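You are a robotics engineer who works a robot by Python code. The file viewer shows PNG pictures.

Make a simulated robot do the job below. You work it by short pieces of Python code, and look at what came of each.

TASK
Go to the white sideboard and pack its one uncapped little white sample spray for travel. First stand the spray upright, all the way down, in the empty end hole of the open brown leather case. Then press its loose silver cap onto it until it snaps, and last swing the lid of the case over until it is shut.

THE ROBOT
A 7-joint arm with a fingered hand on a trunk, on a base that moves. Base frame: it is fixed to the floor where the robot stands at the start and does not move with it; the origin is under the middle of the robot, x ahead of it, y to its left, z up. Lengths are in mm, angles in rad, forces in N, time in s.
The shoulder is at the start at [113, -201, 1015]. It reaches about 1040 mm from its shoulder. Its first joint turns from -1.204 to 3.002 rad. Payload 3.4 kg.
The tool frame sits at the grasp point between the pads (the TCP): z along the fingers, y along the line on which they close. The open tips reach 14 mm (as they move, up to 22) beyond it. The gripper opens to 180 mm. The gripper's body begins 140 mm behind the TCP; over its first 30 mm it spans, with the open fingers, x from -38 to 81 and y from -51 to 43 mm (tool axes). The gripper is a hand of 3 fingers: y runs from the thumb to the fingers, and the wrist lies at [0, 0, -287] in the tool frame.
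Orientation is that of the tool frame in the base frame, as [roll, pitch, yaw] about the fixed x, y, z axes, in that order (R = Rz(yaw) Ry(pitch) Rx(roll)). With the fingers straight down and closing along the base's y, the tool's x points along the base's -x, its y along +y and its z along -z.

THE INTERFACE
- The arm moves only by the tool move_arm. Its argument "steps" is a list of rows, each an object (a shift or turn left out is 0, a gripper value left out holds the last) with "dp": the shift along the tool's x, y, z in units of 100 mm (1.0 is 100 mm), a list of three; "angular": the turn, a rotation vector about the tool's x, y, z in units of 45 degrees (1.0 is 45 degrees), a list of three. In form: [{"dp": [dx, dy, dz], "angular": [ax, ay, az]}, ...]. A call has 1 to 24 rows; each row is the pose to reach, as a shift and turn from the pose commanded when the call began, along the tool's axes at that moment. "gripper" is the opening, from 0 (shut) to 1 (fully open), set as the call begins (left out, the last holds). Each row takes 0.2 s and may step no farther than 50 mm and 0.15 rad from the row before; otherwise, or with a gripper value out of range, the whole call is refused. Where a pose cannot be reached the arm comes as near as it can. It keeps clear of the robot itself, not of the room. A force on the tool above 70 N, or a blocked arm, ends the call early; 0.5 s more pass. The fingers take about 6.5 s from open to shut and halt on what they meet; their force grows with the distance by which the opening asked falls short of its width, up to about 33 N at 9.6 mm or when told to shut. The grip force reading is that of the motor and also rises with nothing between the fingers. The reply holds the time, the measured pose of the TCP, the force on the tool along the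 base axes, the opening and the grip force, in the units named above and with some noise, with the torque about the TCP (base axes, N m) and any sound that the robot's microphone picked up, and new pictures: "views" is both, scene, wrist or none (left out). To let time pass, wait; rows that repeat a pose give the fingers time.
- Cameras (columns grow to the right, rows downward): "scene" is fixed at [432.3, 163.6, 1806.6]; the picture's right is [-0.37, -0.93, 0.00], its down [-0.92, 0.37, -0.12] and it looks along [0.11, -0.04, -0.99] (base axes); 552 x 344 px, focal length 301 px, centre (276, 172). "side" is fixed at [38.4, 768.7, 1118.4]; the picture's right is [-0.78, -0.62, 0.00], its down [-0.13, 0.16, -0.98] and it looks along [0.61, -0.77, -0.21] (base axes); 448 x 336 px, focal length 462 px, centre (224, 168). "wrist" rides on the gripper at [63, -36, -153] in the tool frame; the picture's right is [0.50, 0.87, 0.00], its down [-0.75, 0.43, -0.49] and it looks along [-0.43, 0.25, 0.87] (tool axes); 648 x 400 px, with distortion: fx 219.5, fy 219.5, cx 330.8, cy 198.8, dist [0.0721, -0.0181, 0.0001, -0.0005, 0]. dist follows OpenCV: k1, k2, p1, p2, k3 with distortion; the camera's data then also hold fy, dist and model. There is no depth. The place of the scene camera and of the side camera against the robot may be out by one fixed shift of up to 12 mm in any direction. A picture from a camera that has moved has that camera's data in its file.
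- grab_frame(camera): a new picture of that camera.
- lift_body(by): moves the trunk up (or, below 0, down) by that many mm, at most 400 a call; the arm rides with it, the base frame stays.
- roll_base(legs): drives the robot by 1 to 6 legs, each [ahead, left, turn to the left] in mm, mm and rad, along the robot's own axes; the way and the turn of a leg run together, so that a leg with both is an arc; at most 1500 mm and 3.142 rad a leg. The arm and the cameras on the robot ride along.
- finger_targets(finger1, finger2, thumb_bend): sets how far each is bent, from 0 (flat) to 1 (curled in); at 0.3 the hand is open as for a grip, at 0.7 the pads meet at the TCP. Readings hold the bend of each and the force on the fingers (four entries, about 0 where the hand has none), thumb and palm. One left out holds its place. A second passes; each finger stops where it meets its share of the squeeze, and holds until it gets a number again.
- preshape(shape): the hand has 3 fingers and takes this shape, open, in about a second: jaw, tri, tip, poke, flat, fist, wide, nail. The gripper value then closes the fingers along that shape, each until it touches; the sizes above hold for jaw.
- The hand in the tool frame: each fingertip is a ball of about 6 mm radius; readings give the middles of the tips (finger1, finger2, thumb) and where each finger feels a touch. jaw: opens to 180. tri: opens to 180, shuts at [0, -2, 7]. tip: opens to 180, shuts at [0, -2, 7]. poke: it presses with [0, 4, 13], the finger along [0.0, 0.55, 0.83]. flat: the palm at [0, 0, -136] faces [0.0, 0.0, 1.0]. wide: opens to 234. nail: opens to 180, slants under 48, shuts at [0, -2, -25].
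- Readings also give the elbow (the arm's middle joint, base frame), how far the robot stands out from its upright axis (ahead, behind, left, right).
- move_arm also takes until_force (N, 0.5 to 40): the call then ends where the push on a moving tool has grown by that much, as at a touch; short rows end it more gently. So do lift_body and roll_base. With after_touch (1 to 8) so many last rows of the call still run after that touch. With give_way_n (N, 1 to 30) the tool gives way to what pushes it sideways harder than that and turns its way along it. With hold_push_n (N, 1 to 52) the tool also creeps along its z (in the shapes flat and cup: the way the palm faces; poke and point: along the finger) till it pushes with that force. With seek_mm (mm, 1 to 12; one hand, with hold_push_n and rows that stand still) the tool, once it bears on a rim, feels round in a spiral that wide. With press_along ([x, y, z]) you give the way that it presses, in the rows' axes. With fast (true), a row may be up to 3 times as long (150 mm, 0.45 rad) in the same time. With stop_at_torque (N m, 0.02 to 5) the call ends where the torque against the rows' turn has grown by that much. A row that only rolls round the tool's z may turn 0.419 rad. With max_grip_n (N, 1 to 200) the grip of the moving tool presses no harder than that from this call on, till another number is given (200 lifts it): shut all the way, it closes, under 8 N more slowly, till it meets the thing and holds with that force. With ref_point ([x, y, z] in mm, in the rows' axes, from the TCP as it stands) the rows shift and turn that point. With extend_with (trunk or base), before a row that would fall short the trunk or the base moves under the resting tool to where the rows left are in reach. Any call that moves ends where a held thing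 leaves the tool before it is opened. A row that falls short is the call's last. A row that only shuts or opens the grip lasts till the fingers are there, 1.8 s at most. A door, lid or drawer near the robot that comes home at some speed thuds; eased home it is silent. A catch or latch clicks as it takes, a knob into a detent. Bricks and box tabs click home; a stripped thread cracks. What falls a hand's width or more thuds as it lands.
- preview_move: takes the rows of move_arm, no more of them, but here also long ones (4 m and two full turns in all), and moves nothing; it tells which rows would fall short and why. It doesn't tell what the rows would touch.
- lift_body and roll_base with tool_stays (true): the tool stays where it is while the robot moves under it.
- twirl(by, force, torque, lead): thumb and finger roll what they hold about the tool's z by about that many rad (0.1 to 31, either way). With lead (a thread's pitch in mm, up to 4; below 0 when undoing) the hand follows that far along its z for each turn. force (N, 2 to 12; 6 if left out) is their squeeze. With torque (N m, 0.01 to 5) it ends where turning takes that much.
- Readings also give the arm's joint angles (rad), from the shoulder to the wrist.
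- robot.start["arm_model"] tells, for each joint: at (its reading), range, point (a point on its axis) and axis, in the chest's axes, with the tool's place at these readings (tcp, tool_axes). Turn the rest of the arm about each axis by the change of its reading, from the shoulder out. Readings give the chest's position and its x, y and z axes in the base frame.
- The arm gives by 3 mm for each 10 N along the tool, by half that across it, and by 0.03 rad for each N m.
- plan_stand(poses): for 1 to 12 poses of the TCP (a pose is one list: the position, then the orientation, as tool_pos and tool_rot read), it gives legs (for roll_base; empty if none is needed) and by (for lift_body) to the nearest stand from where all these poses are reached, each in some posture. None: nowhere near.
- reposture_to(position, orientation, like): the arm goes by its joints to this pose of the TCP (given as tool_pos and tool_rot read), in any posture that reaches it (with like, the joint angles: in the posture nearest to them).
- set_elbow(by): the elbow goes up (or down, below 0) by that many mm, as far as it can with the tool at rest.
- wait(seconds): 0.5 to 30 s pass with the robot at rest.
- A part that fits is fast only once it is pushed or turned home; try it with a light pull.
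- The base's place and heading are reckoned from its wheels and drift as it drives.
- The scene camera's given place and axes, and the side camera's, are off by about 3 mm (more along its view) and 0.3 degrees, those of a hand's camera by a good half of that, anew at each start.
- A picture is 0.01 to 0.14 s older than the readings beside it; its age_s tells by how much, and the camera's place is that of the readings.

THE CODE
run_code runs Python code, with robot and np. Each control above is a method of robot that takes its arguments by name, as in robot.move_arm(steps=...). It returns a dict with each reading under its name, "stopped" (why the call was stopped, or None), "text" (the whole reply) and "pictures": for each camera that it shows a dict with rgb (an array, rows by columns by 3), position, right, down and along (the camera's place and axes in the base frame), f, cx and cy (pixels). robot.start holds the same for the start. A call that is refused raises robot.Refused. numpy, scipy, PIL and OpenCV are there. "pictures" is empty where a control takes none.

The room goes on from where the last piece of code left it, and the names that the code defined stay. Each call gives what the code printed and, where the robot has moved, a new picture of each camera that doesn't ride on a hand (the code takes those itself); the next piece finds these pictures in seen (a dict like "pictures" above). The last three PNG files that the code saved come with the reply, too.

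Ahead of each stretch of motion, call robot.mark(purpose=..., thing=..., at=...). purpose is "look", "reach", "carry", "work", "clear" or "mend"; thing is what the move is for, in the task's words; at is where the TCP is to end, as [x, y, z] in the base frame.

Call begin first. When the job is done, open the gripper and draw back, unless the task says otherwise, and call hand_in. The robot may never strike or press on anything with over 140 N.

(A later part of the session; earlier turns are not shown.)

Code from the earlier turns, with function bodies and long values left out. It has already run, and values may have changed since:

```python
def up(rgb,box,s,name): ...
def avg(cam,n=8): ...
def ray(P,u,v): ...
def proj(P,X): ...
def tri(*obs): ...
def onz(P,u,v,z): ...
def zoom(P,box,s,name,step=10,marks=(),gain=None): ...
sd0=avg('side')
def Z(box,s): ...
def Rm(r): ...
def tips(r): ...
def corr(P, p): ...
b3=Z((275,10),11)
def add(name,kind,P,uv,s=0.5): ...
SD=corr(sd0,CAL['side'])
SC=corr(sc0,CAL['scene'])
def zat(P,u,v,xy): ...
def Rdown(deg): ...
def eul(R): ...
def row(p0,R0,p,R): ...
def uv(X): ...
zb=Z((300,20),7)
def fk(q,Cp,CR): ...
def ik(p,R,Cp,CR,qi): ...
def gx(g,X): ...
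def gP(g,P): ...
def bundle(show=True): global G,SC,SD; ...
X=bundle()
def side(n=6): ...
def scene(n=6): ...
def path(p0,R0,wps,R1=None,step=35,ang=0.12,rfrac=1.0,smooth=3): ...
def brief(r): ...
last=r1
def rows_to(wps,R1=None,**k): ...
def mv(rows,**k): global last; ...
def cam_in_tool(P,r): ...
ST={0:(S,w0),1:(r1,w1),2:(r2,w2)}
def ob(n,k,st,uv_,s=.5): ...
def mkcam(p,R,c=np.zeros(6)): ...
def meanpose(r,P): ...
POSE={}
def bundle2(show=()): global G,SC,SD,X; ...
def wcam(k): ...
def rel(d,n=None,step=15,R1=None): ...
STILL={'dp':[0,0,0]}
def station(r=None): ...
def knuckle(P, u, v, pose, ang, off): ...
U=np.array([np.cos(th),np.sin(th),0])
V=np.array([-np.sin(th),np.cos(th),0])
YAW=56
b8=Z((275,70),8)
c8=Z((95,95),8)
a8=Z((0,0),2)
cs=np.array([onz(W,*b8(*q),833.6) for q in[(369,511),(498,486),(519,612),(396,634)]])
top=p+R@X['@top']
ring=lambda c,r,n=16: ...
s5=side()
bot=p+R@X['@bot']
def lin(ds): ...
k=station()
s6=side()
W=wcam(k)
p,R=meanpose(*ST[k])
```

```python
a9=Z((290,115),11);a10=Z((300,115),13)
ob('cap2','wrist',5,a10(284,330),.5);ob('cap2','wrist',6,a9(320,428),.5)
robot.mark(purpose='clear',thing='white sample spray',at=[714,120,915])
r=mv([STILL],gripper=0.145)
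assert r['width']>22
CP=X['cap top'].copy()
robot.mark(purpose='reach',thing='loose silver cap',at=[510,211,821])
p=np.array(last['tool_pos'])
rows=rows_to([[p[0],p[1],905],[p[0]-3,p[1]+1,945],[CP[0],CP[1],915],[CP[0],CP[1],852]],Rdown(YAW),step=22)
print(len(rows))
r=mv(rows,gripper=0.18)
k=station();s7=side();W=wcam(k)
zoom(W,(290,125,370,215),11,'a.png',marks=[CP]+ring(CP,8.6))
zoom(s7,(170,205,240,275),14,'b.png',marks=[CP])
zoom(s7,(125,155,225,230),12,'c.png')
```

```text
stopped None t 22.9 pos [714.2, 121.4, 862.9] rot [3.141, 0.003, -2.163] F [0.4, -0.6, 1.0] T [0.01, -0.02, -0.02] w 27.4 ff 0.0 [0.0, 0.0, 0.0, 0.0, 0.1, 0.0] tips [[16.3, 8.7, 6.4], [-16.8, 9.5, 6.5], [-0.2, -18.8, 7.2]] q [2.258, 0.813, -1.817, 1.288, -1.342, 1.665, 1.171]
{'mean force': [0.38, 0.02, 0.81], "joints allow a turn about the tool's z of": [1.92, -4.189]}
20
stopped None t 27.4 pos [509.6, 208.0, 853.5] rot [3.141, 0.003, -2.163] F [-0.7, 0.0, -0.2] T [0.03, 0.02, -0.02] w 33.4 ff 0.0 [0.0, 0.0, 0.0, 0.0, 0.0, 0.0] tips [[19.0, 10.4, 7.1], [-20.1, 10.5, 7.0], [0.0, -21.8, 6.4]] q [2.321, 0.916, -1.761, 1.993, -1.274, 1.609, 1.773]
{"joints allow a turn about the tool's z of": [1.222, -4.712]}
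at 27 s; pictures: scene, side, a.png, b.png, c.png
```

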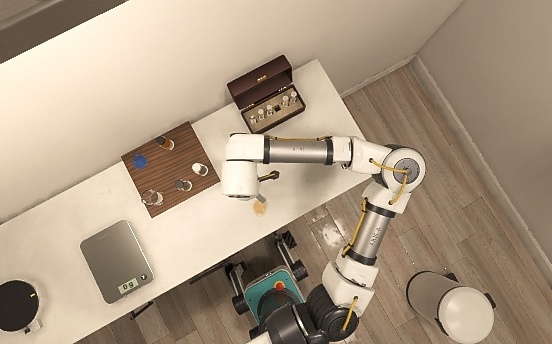

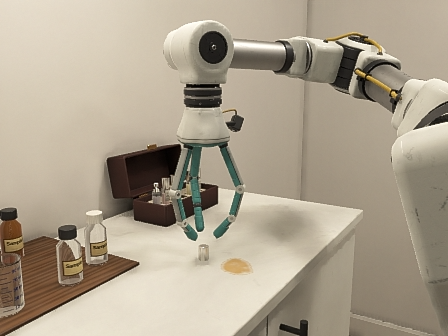

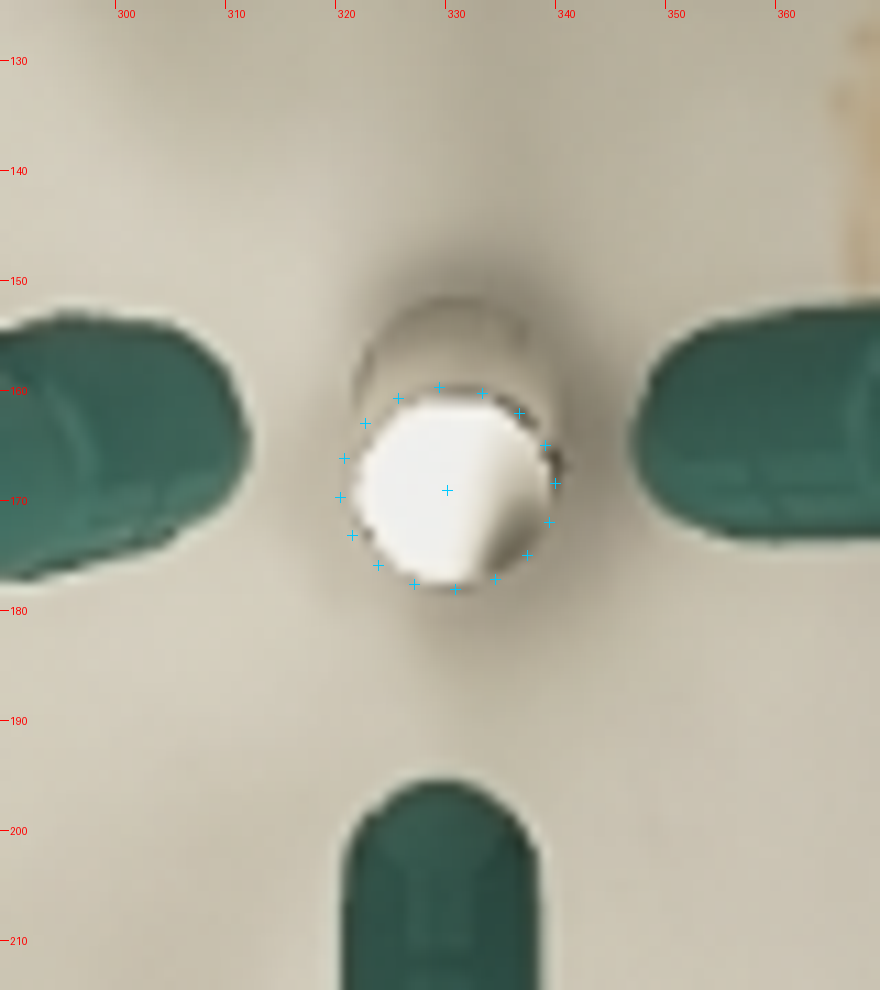

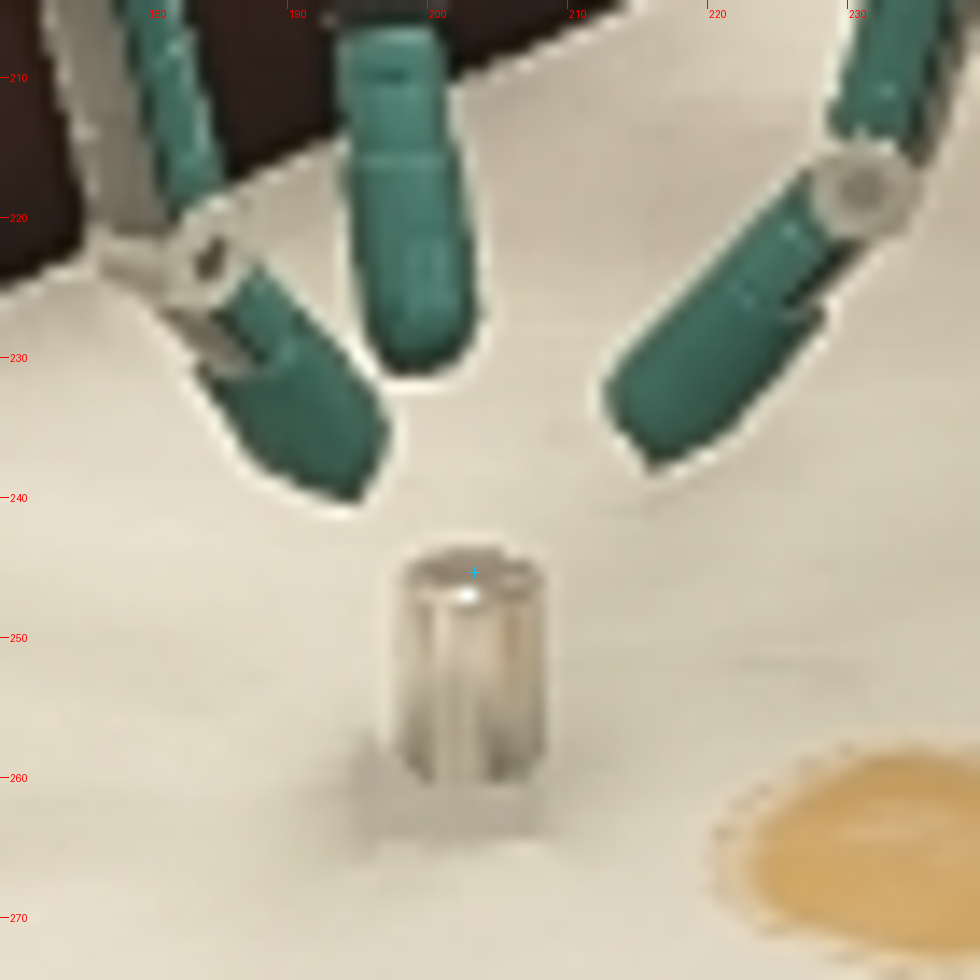

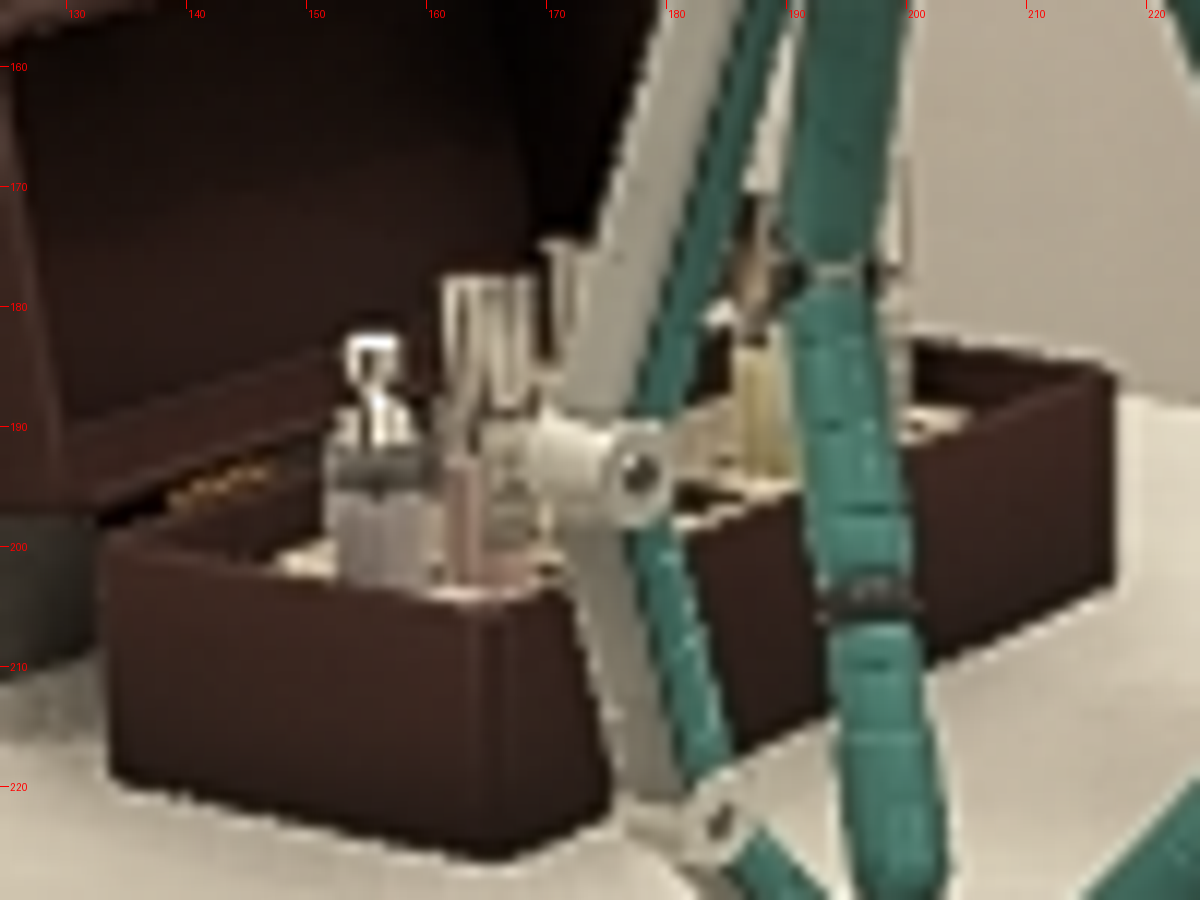

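```python
a11=Z((290,125),11)
ob('cap top','wrist',7,a11(455,487),.3)
bundle2(['cap top','hole1','cap2'])
CP=X['cap top'].copy();p,R=POSE[7];d=np.array([CP[0],CP[1],821])-p;print(d)
assert np.linalg.norm(d[:2])<5
r=mv(rel(d,step=10),gripper=0.15)
r=mv([STILL],gripper=0.0,max_grip_n=25)
k=station();s8=side();W=wcam(k);print(meanpose(*ST[k])[0])
zoom(W,(290,135,370,215),11,'a.png')
zoom(s8,(170,215,240,275),14,'b.png',marks=[CP])
```

```text
wrist [ 0.29 -0.12  2.08] [-0.15  0.02  0.12]
station 6 [714.29 120.16 862.55] tilt [0.0011, 0.0024]
station 7 [509.66 209.21 853.18] tilt [0.0014, 0.0028]
cap top [509.24 210.53 823.95] [0.59 0.62 0.88]
cap2 [718.95  89.4  887.38] [0.55 0.59 1.06]
hole1 [715.38 118.92 832.35] [0.67 0.7  1.52]
rms 0.399280437210875 [(('tip1', 'side', 1), [1.8, 0.6])]
[ -0.43   1.32 -32.18]
stopped None t 28.9 pos [509.4, 211.0, 819.4] rot [3.141, 0.003, -2.163] F [0.2, 0.5, -0.2] T [0.01, 0.0, -0.01] w 25.8 ff 0.0 [0.1, 0.0, 0.1, 0.1, 0.0, 0.1] tips [[17.1, 8.7, 7.4], [-16.5, 9.3, 6.9], [-0.9, -20.2, 7.6]] q [2.293, 0.916, -1.812, 2.018, -1.319, 1.545, 1.785]
{"joints allow a turn about the tool's z of": [1.222, -4.712]}
stopped None t 30.2 pos [509.5, 211.0, 819.4] rot [3.141, 0.003, -2.163] F [-0.5, -0.5, 0.7] T [-0.01, 0.0, 0.01] w 13.6 ff 25.5 [24.2, 24.2, 0.1, 0.0, 25.2, 0.0] tips [[11.0, 7.9, 7.4], [-10.4, 8.4, 7.0], [0.2, -7.5, 5.5]] q [2.293, 0.916, -1.812, 2.018, -1.319, 1.545, 1.785]
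{'mean force': [-0.02, 0.2, -0.19], 'touch': [[9.3, 6.5, 7.3], [-7.9, 6.2, 6.4], [0.5, -5.2, 6.5]], "joints allow a turn about the tool's z of": [1.222, -4.712]}
[510.02 211.79 819.63]
at 30 s; pictures: scene, side, a.png, b.png
```

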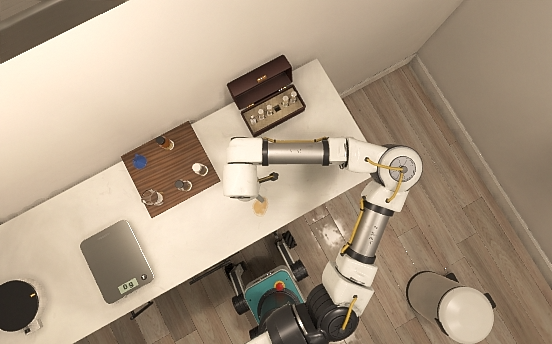

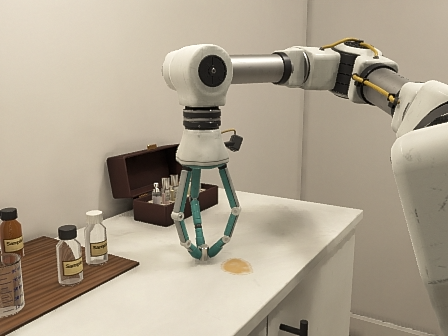

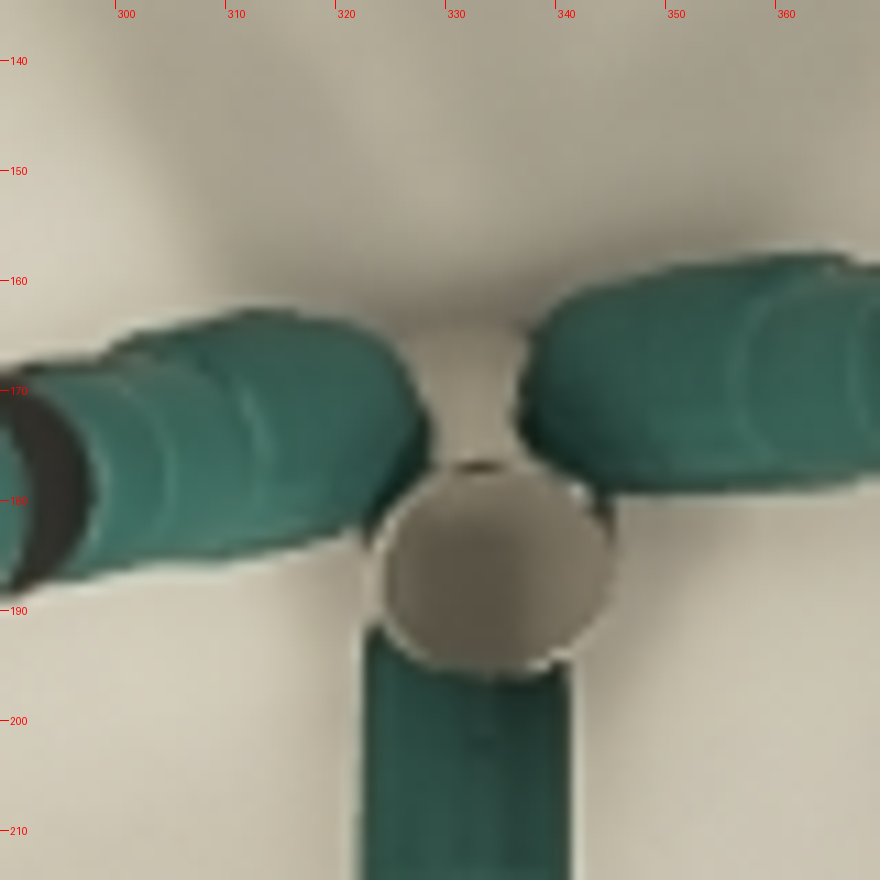

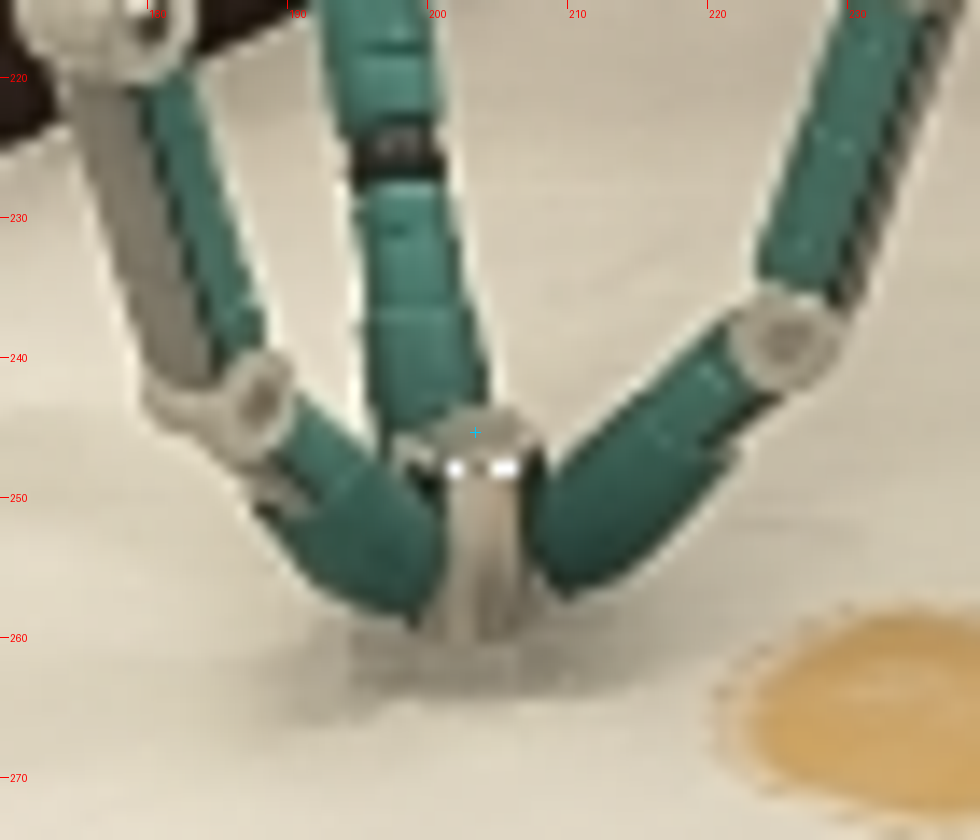

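```python
robot.mark(purpose='carry',thing='silver cap onto the sample spray',at=[717,118,884])
H=X['hole1'].copy();T=H-Rdown(YAW)@np.array([0.3,2.9,0])
p=np.array(last['tool_pos'])
rows=rows_to([[p[0],p[1],900],[T[0]-25,T[1]+10,975],[T[0],T[1]+0.5,943]],Rdown(YAW),step=22)
print(len(rows))
r=mv(rows)
k=station();s9=side(10);W=wcam(k);print(k,meanpose(*ST[k])[0])
zoom(W,(300,110,365,205),12,'a.png',marks=[X['cap2'],[H[0],H[1],883]])
zoom(s9,(130,135,185,210),15,'b.png')
```

```text
19
stopped None t 34.6 pos [715.5, 118.8, 943.2] rot [-3.137, -0.006, -2.162] F [-0.6, 0.1, -1.2] T [-0.02, 0.01, 0.02] w 13.6 ff 24.6 [24.5, 24.9, 0.1, 0.1, 24.6, 0.1] tips [[11.0, 7.9, 7.4], [-9.8, 7.2, 7.4], [-0.3, -8.9, 6.2]] q [2.316, 0.756, -1.744, 1.162, -1.342, 1.817, 1.122]
{'touch': [[7.8, 5.4, 5.3], [-8.0, 5.4, 6.2], [-0.1, -5.4, 6.1]], "joints allow a turn about the tool's z of": [1.92, -4.014]}
9 [716.14 119.19 943.03]
at 35 s; pictures: scene, side, a.png, b.png
```

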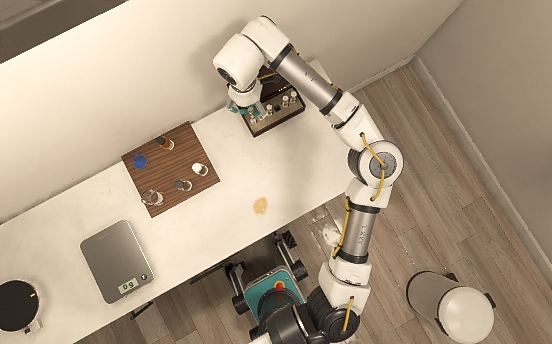

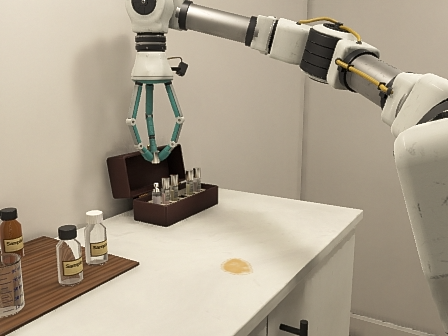

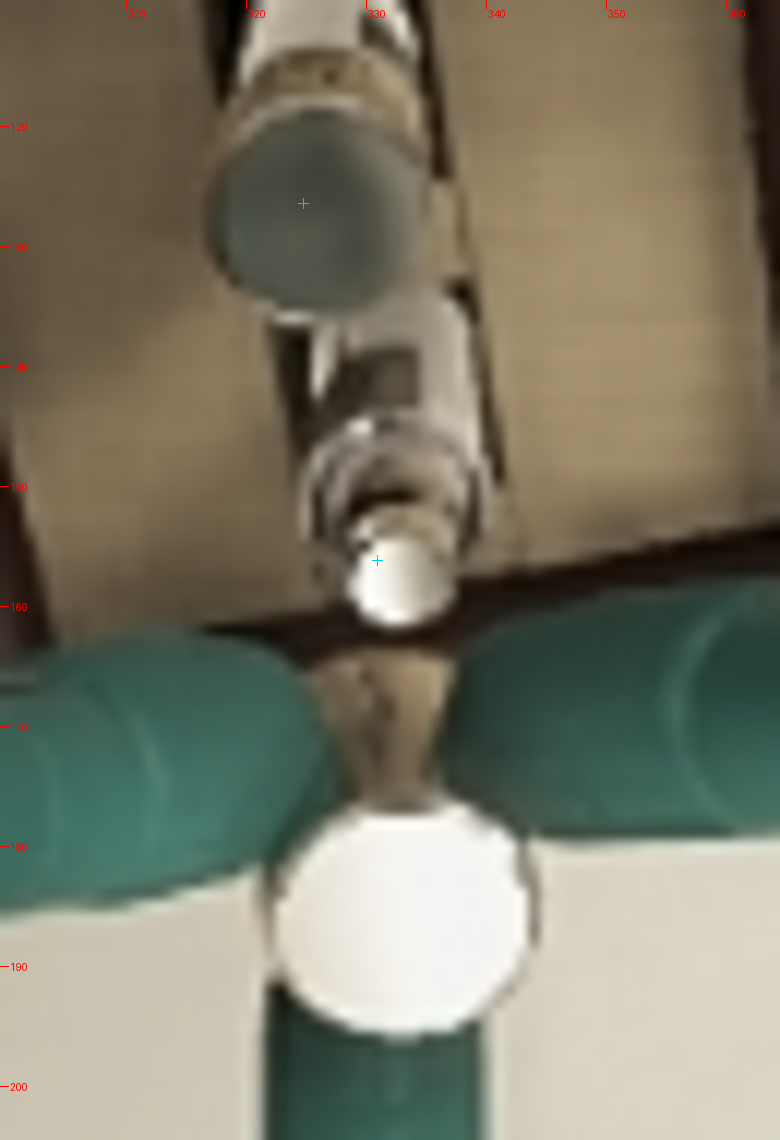

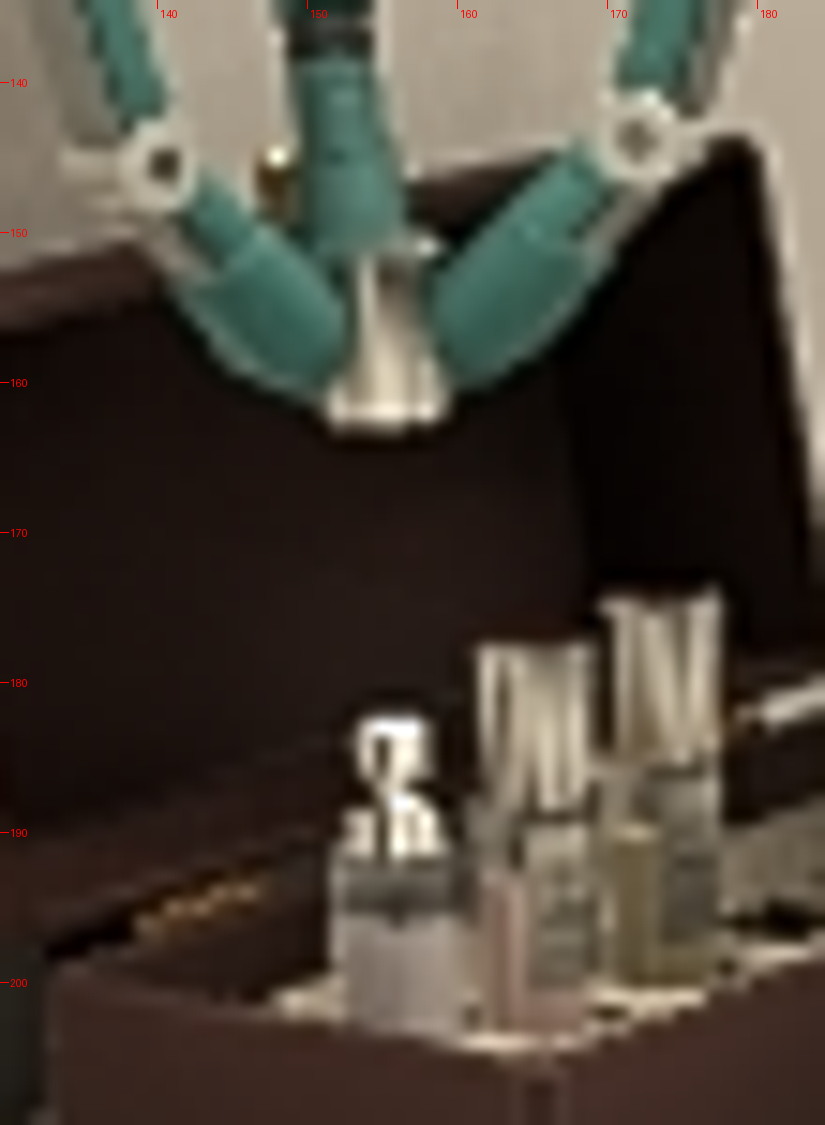

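```python
a12=Z((300,110),12);b12=Z((130,135),15)
ob('cap2','wrist',9,a12(316,213),.4);ob('noz','wrist',9,a12(402,581),.3);ob('noz','side',9,b12(394,724),.4)
ob('@ct','wrist',9,a12(403,918),.3);ob('@ct','side',9,b12(383,247),.6)
ob('@cb','wrist',9,a12(387,652+12*9.4),.7);ob('@cb','side',9,b12(387,423),.4)
ob('sh','wrist',9,a12(397,500),.7);ob('sh','side',9,b12(397,852),.7)
bundle2(['@ct','@cb','noz','sh','hole1','cap2'])
p,R=POSE[9];cb=p+R@X['@cb'];ct=p+R@X['@ct'];print(cb,ct,ct-cb,'need',X['noz']-cb)
W=wcam(9)
zoom(W,(315,140,350,200),18,'a.png',marks=ring(cb,8.6)+ring(ct,8.6)+ring(X['sh'],8.4),gain=(0,1,.7))
```

```text
wrist [ 0.33 -0.16  2.2 ] [-0.15  0.01  0.11]
station 8 [510.02 211.79 819.63] tilt [0.0011, 0.0022]
station 9 [716.58 118.71 942.9 ] tilt [-0.0008, -0.0077]
@cb [ 0.07  1.67 18.91] [0.69 0.74 1.19]
@ct [ 0.38  2.32 -5.42] [0.69 0.57 1.41]
cap2 [718.73  89.54 887.52] [0.52 0.56 1.05]
hole1 [715.26 119.03 832.48] [0.66 0.69 1.52]
noz [713.9  120.56 882.27] [0.61 0.66 1.1 ]
sh [714.22 119.46 863.77] [0.89 0.95 1.61]
rms 0.39130820741456335 [(('tip1', 'side', 1), [1.8, 0.6])]
[715.14 119.44 923.99] [714.45 119.73 948.31] [-0.69  0.29 24.32] need [ -1.24   1.12 -41.71]
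at 35 s; pictures: a.png
```

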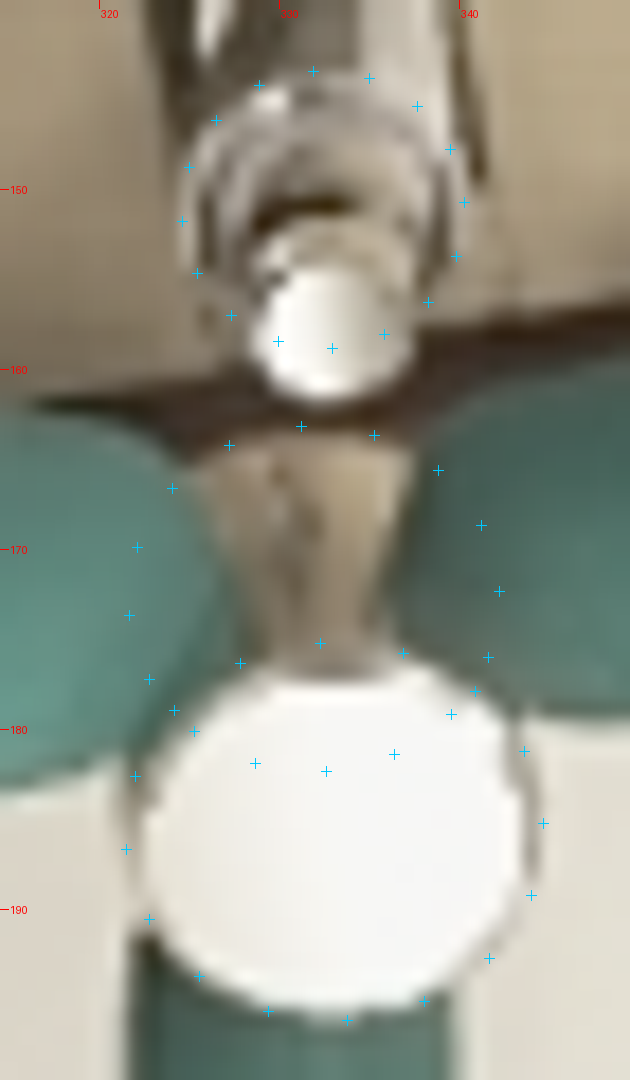

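```python
r=mv(rel([-0.6,0.2,-37],step=11))
k=station();s10=side(8);W=wcam(k);print(k,meanpose(*ST[k])[0])
p,R=meanpose(*ST[k]);print('cap foot',p+R@X['@cb'])
zoom(W,(295,110,365,205),11,'a.png',marks=[X['cap2']]+ring(X['cap2'],8.5))
zoom(s10,(130,150,185,210),15,'b.png')
```

```text
stopped None t 36.1 pos [717.0, 119.6, 908.1] rot [-3.137, -0.006, -2.162] F [-0.1, 0.1, 0.5] T [0.0, -0.04, 0.01] w 12.6 ff 24.5 [23.9, 24.4, 0.0, 0.1, 23.3, 0.1] tips [[10.3, 6.4, 5.6], [-9.8, 6.2, 6.2], [-0.3, -9.7, 7.3]] q [2.3, 0.78, -1.789, 1.218, -1.335, 1.747, 1.141]
{'touch': [[7.8, 4.6, 6.1], [-8.0, 4.6, 6.1], [-0.2, -6.2, 7.0]], "joints allow a turn about the tool's z of": [1.92, -4.014]}
10 [717.01 119.83 907.55]
cap foot [715.57 120.57 888.64]
at 36 s; pictures: scene, side, a.png, b.png
```

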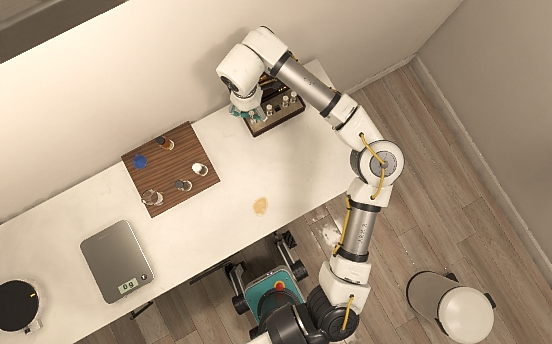

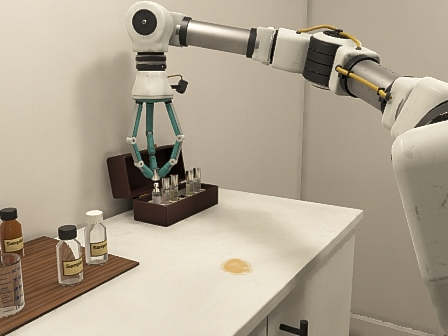

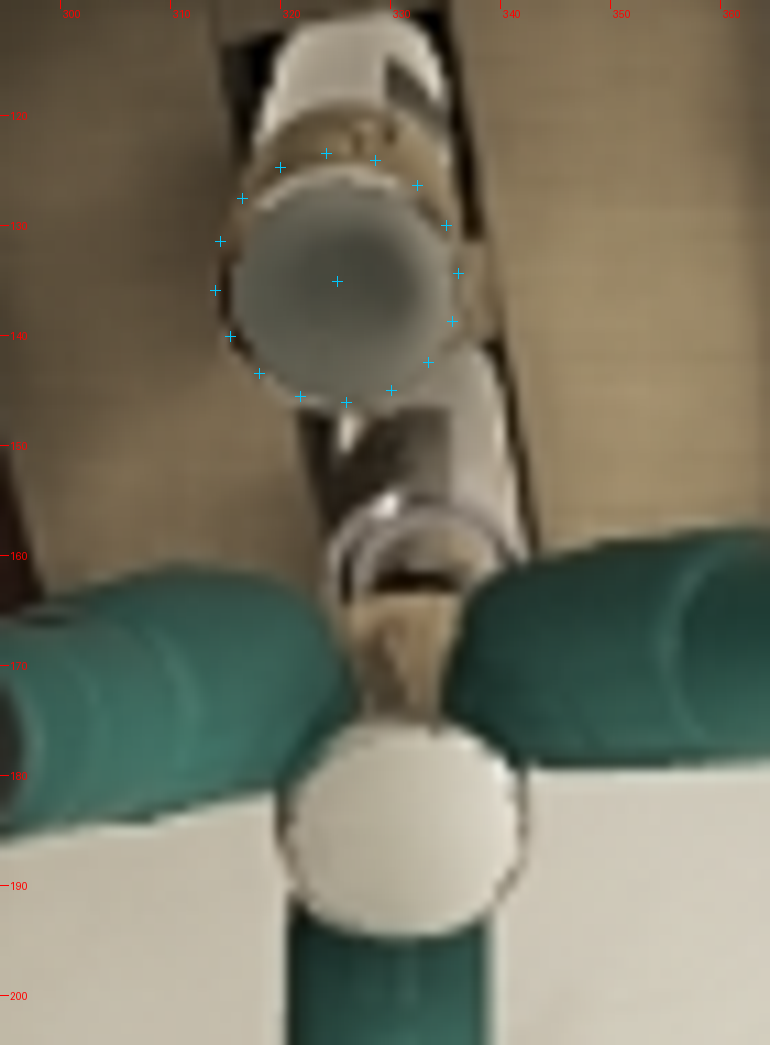

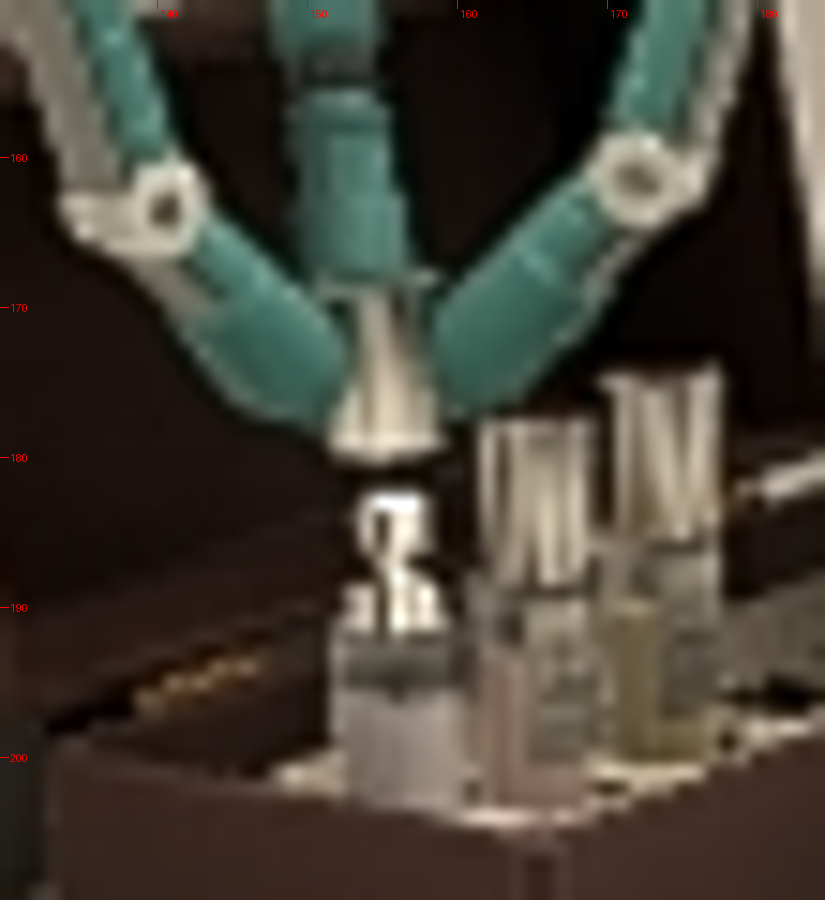

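```python
a13=Z((295,110),11);b13=Z((130,150),15)
ob('cap2','wrist',10,a13(340,293),.4);ob('sh','wrist',10,a13(430,595),.6)
ob('@ct2','wrist',10,a13(403,826),.3);ob('@ct2','side',10,b13(380,279),.6)
ob('@cb2','wrist',10,a13(399,590+11*9.4),.8);ob('@cb2','side',10,b13(386,453),.3)
bundle2(['@ct2','@cb2','noz','sh','hole1','cap2'])
p,R=POSE[10];cb=p+R@X['@cb2'];ct=p+R@X['@ct2'];print(cb,ct,ct-cb,'need',X['noz']-cb,X['sh']-cb)
```

```text
wrist [ 0.32 -0.18  2.26] [-0.16  0.02  0.1 ]
station 9 [716.54 118.9  942.99] tilt [-0.0009, -0.0075]
station 10 [717.1  119.26 907.36] tilt [-0.0005, -0.0071]
@cb2 [ 0.    0.69 19.14] [0.67 0.79 1.11]
@ct2 [ 0.49  0.59 -5.03] [0.69 0.56 1.43]
cap2 [718.69  89.68 887.58] [0.49 0.54 1.04]
hole1 [715.25 119.14 832.56] [0.65 0.68 1.52]
noz [713.85 120.77 882.37] [0.59 0.65 1.1 ]
sh [714.05 120.27 864.24] [0.65 0.8  1.58]
rms 0.3927907836730074 [(('tip1', 'side', 1), [1.9, 0.6])]
[716.51 119.51 888.21] [716.34 119.22 912.39] [-0.17 -0.29 24.18] need [-2.67  1.26 -5.84] [ -2.47   0.76 -23.97]
at 36 s; pictures: none, as the robot has not moved
```

```python
r=mv(lin([[-1.6,0.6,-1],[-2.3,0.8,-2.5]]+[[-2.3,0.7,-z] for z in (5,8,11,14,16,18,19.5,21,22.5,24,25.5)]),until_force=5)
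k=station();s11=side(8);W=wcam(k);print(k,meanpose(*ST[k])[0])
zoom(W,(295,120,365,205),11,'a.png',marks=[X['cap2']])
zoom(s11,(130,155,185,210),15,'b.png')
```

```text
stopped stopped in row 11: the force on the tool changed by as much as was asked; the commanded pose now lies on the row's line, as far along as the tool got t 38.8 pos [715.3, 119.5, 888.9] rot [-3.138, -0.005, -2.163] F [0.1, 0.0, 2.5] T [-0.02, -0.01, 0.02] w 13.0 ff 25.1 [24.2, 26.0, 0.1, 0.1, 23.4, 0.0] tips [[10.3, 6.4, 5.6], [-9.8, 6.2, 6.2], [-0.3, -9.7, 7.3]] q [2.274, 0.798, -1.787, 1.251, -1.347, 1.719, 1.157]
{'touch': [[7.6, 4.8, 5.7], [-8.4, 4.9, 5.7], [-0.4, -7.2, 6.8]], "joints allow a turn about the tool's z of": [1.92, -4.014], 'stopped in row 11': "the force on the tool changed by as much as was asked; the commanded pose now lies on the row's line, as far along as the tool got"}
11 [714.94 119.24 889.3 ]
at 39 s; pictures: scene, side, a.png, b.png
```

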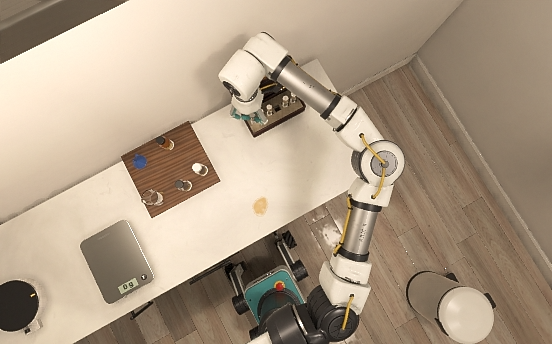

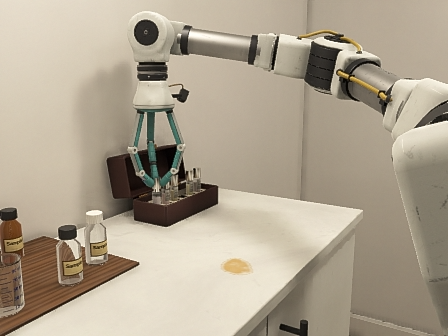

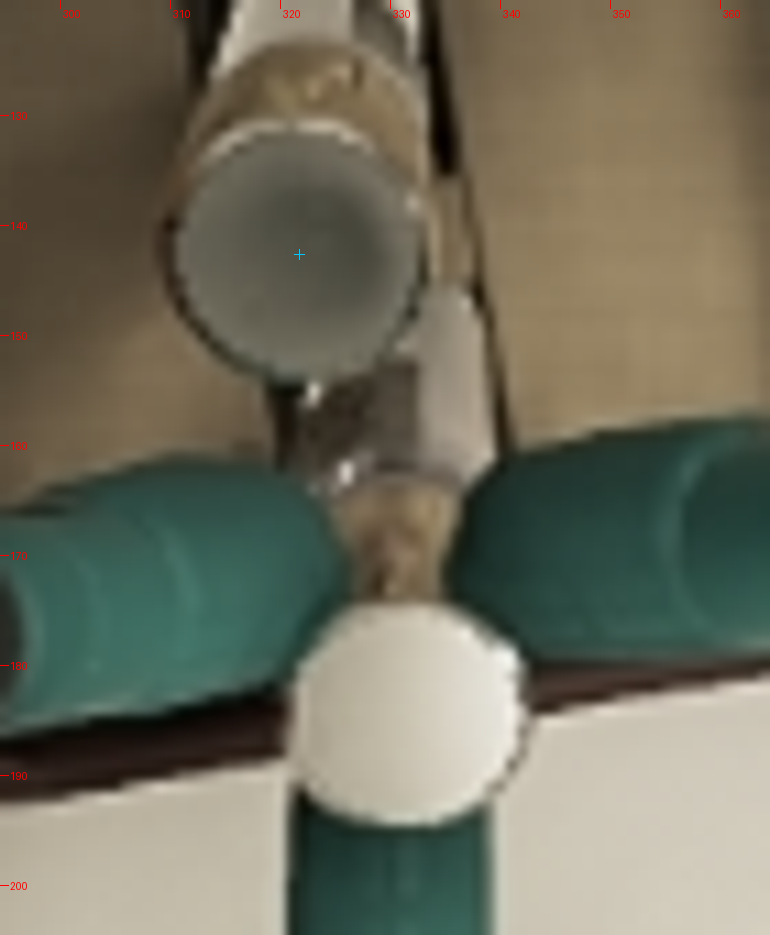

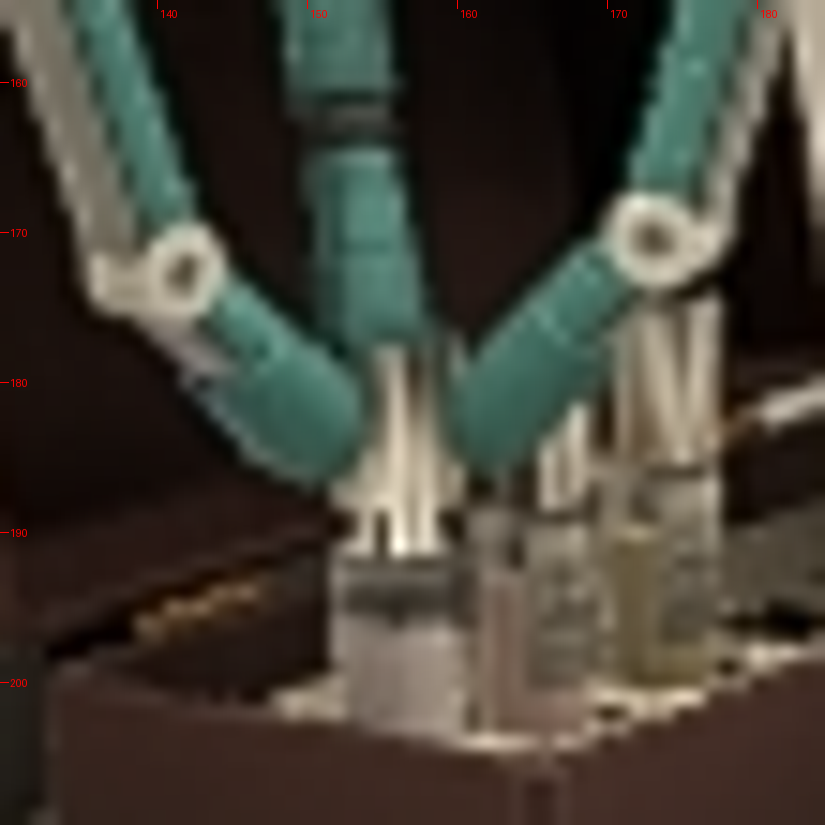

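```python
robot.mark(purpose='work',thing='press the silver cap onto the spray until it snaps',at=[715,119,883])
r=mv(lin([[0,0,-z] for z in np.arange(1,12.1,1)]),until_force=18)
print(r['text'])
k=station();s12=side(8);W=wcam(k);print(k,meanpose(*ST[k])[0])
zoom(W,(295,120,365,205),11,'a.png',marks=[X['cap2']])
zoom(s12,(130,155,185,210),15,'b.png')
```

```text
stopped None t 41.9 pos [714.9, 119.8, 880.7] rot [-3.136, -0.003, -2.163] F [0.1, -0.3, 11.3] T [-0.05, -0.01, 0.01] w 14.3 ff 24.8 [25.9, 26.7, 0.1, 0.0, 25.5, 0.1] tips [[10.1, 6.0, 6.0], [-11.0, 5.0, 5.2], [-0.3, -9.7, 7.3]] q [2.26, 0.803, -1.787, 1.26, -1.353, 1.705, 1.159]
{'touch': [[7.8, 3.9, 6.0], [-8.1, 5.7, 6.5], [0.0, -7.5, 7.3]], "joints allow a turn about the tool's z of": [1.92, -4.014], 'heard': 'snap'}
time: 41.9
tool_pos: [714.9, 119.8, 880.7]
tool_rot: [-3.136, -0.003, -2.163]
force: [0.1, -0.3, 11.3]
ft_torque: [-0.05, -0.01, 0.01]
width: 14.3
finger_force: 24.8
shape: jaw
bend: [0.68, 0.68, 0.68]
finger forces: [25.9, 26.7, 0.1, 0.0, 25.5, 0.1]
fingertips: [[10.1, 6.0, 6.0], [-11.0, 5.0, 5.2], [-0.3, -9.7, 7.3]]
touch: [[7.8, 3.9, 6.0], [-8.1, 5.7, 6.5], [0.0, -7.5, 7.3]]
joint angles: [2.26, 0.803, -1.787, 1.26, -1.353, 1.705, 1.159]
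elbow: [432.3, -95.8, 1117.7]
joints allow a turn about the tool's z of: [1.92, -4.014]
trunk travel left (down, up): [-130.0, 412.0]
robot x, y, heading: [-6.6, 310.1, 0.118]
stands out: [765.0, 261.0, 256.0, 535.0]
chest position: [91.5, 317.8, 1024.0]
chest axes: [[0.9428, 0.1192, -0.3114], [-0.1241, 0.9923, 0.0041], [0.3095, 0.0348, 0.9503]]
heard: snap
12 [714.88 119.97 881.25]
at 42 s; pictures: scene, side, a.png, b.png
```

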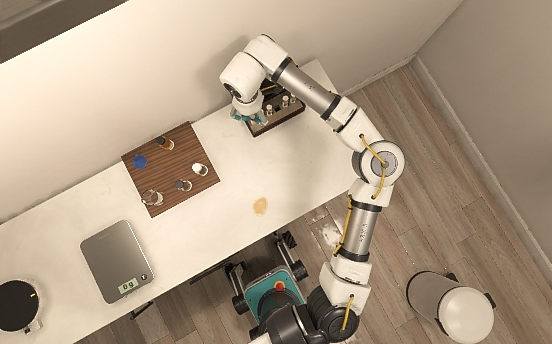

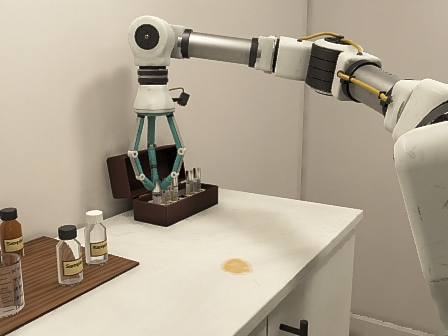

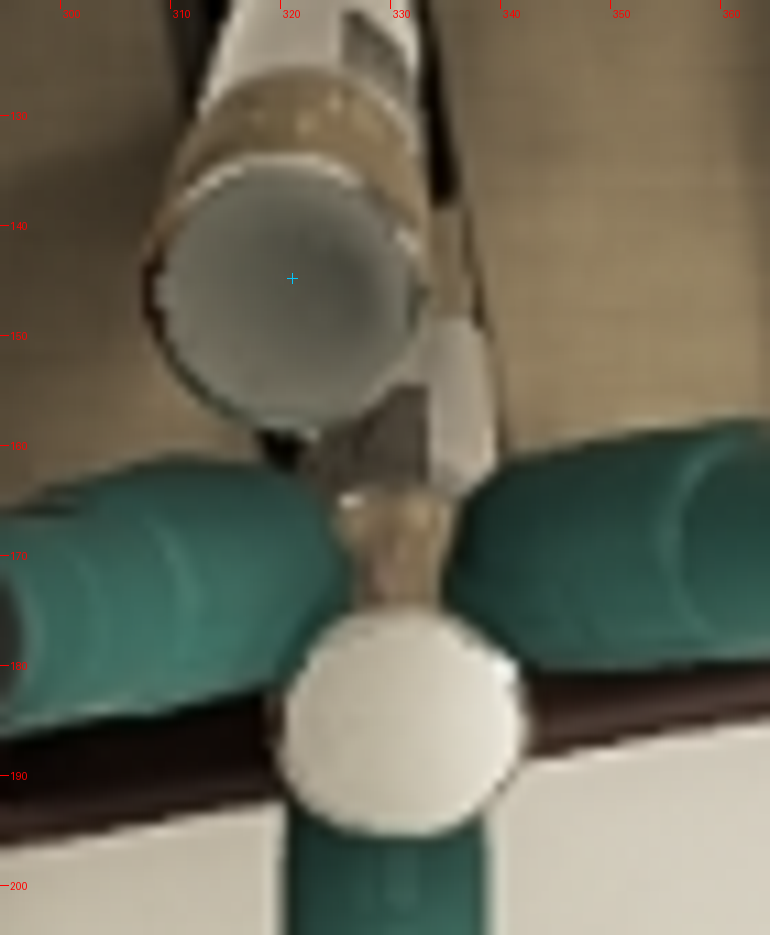

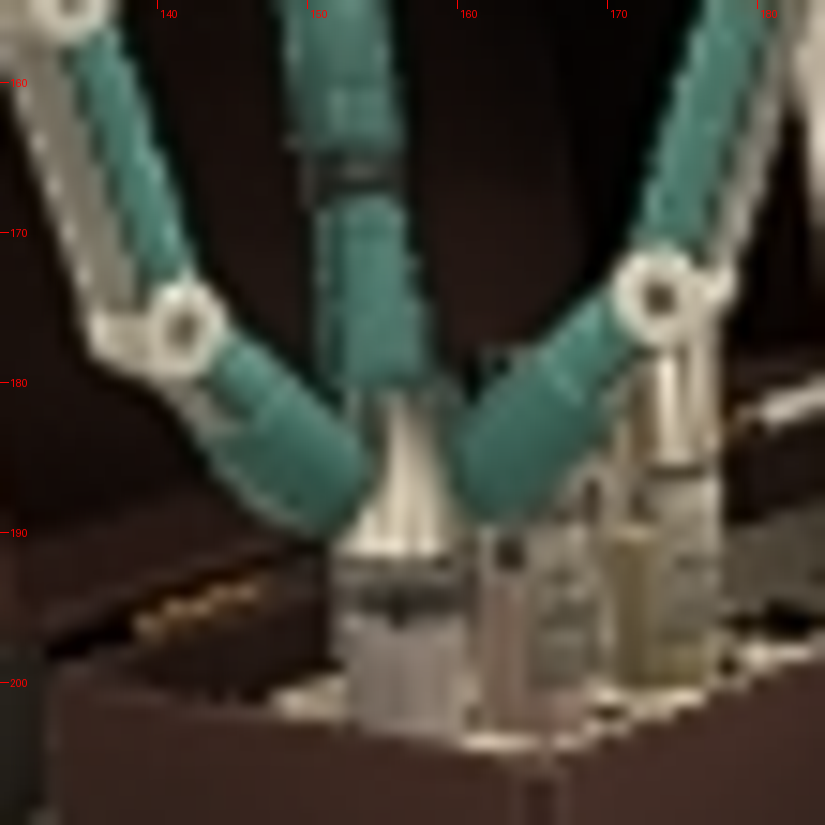

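```python
zoom(wcam(12),(0,0,360,300),4,'a.png',step=20,gain=(0,.8,.6))
zoom(wcam(9),(100,0,400,260),4,'b.png',step=20,gain=(0,.8,.6))
zoom(sd0,(100,135,190,205),14,'c.png',gain=(0,.8,.6))
# room corner line
def plane(P,p,q):
    o,d1=ray(P,*p);_,d2=ray(P,*q);n=np.cross(d1,d2);return o,n/np.linalg.norm(n)
def az(P,p): o,d=ray(P,*p);return o[:2],d[:2]/np.linalg.norm(d[:2])
def cross2(A,B):
    t=np.linalg.solve(np.array([A[1],-B[1]]).T,B[0]-A[0]);return A[0]+t[0]*A[1]
for q in[(820,228),(1012,5)]:
    c_=cross2(az(SC,zb(*q)),az(SD,b3(330,600)));print(uv([*c_,0]))
print(uv(X['hole1']))
```

```text
[ 792.95 -951.62    0.  ]
[  839.24 -1070.46     0.  ]
[724.49  29.88 832.56]
at 42 s; pictures: a.png, b.png, c.png
```

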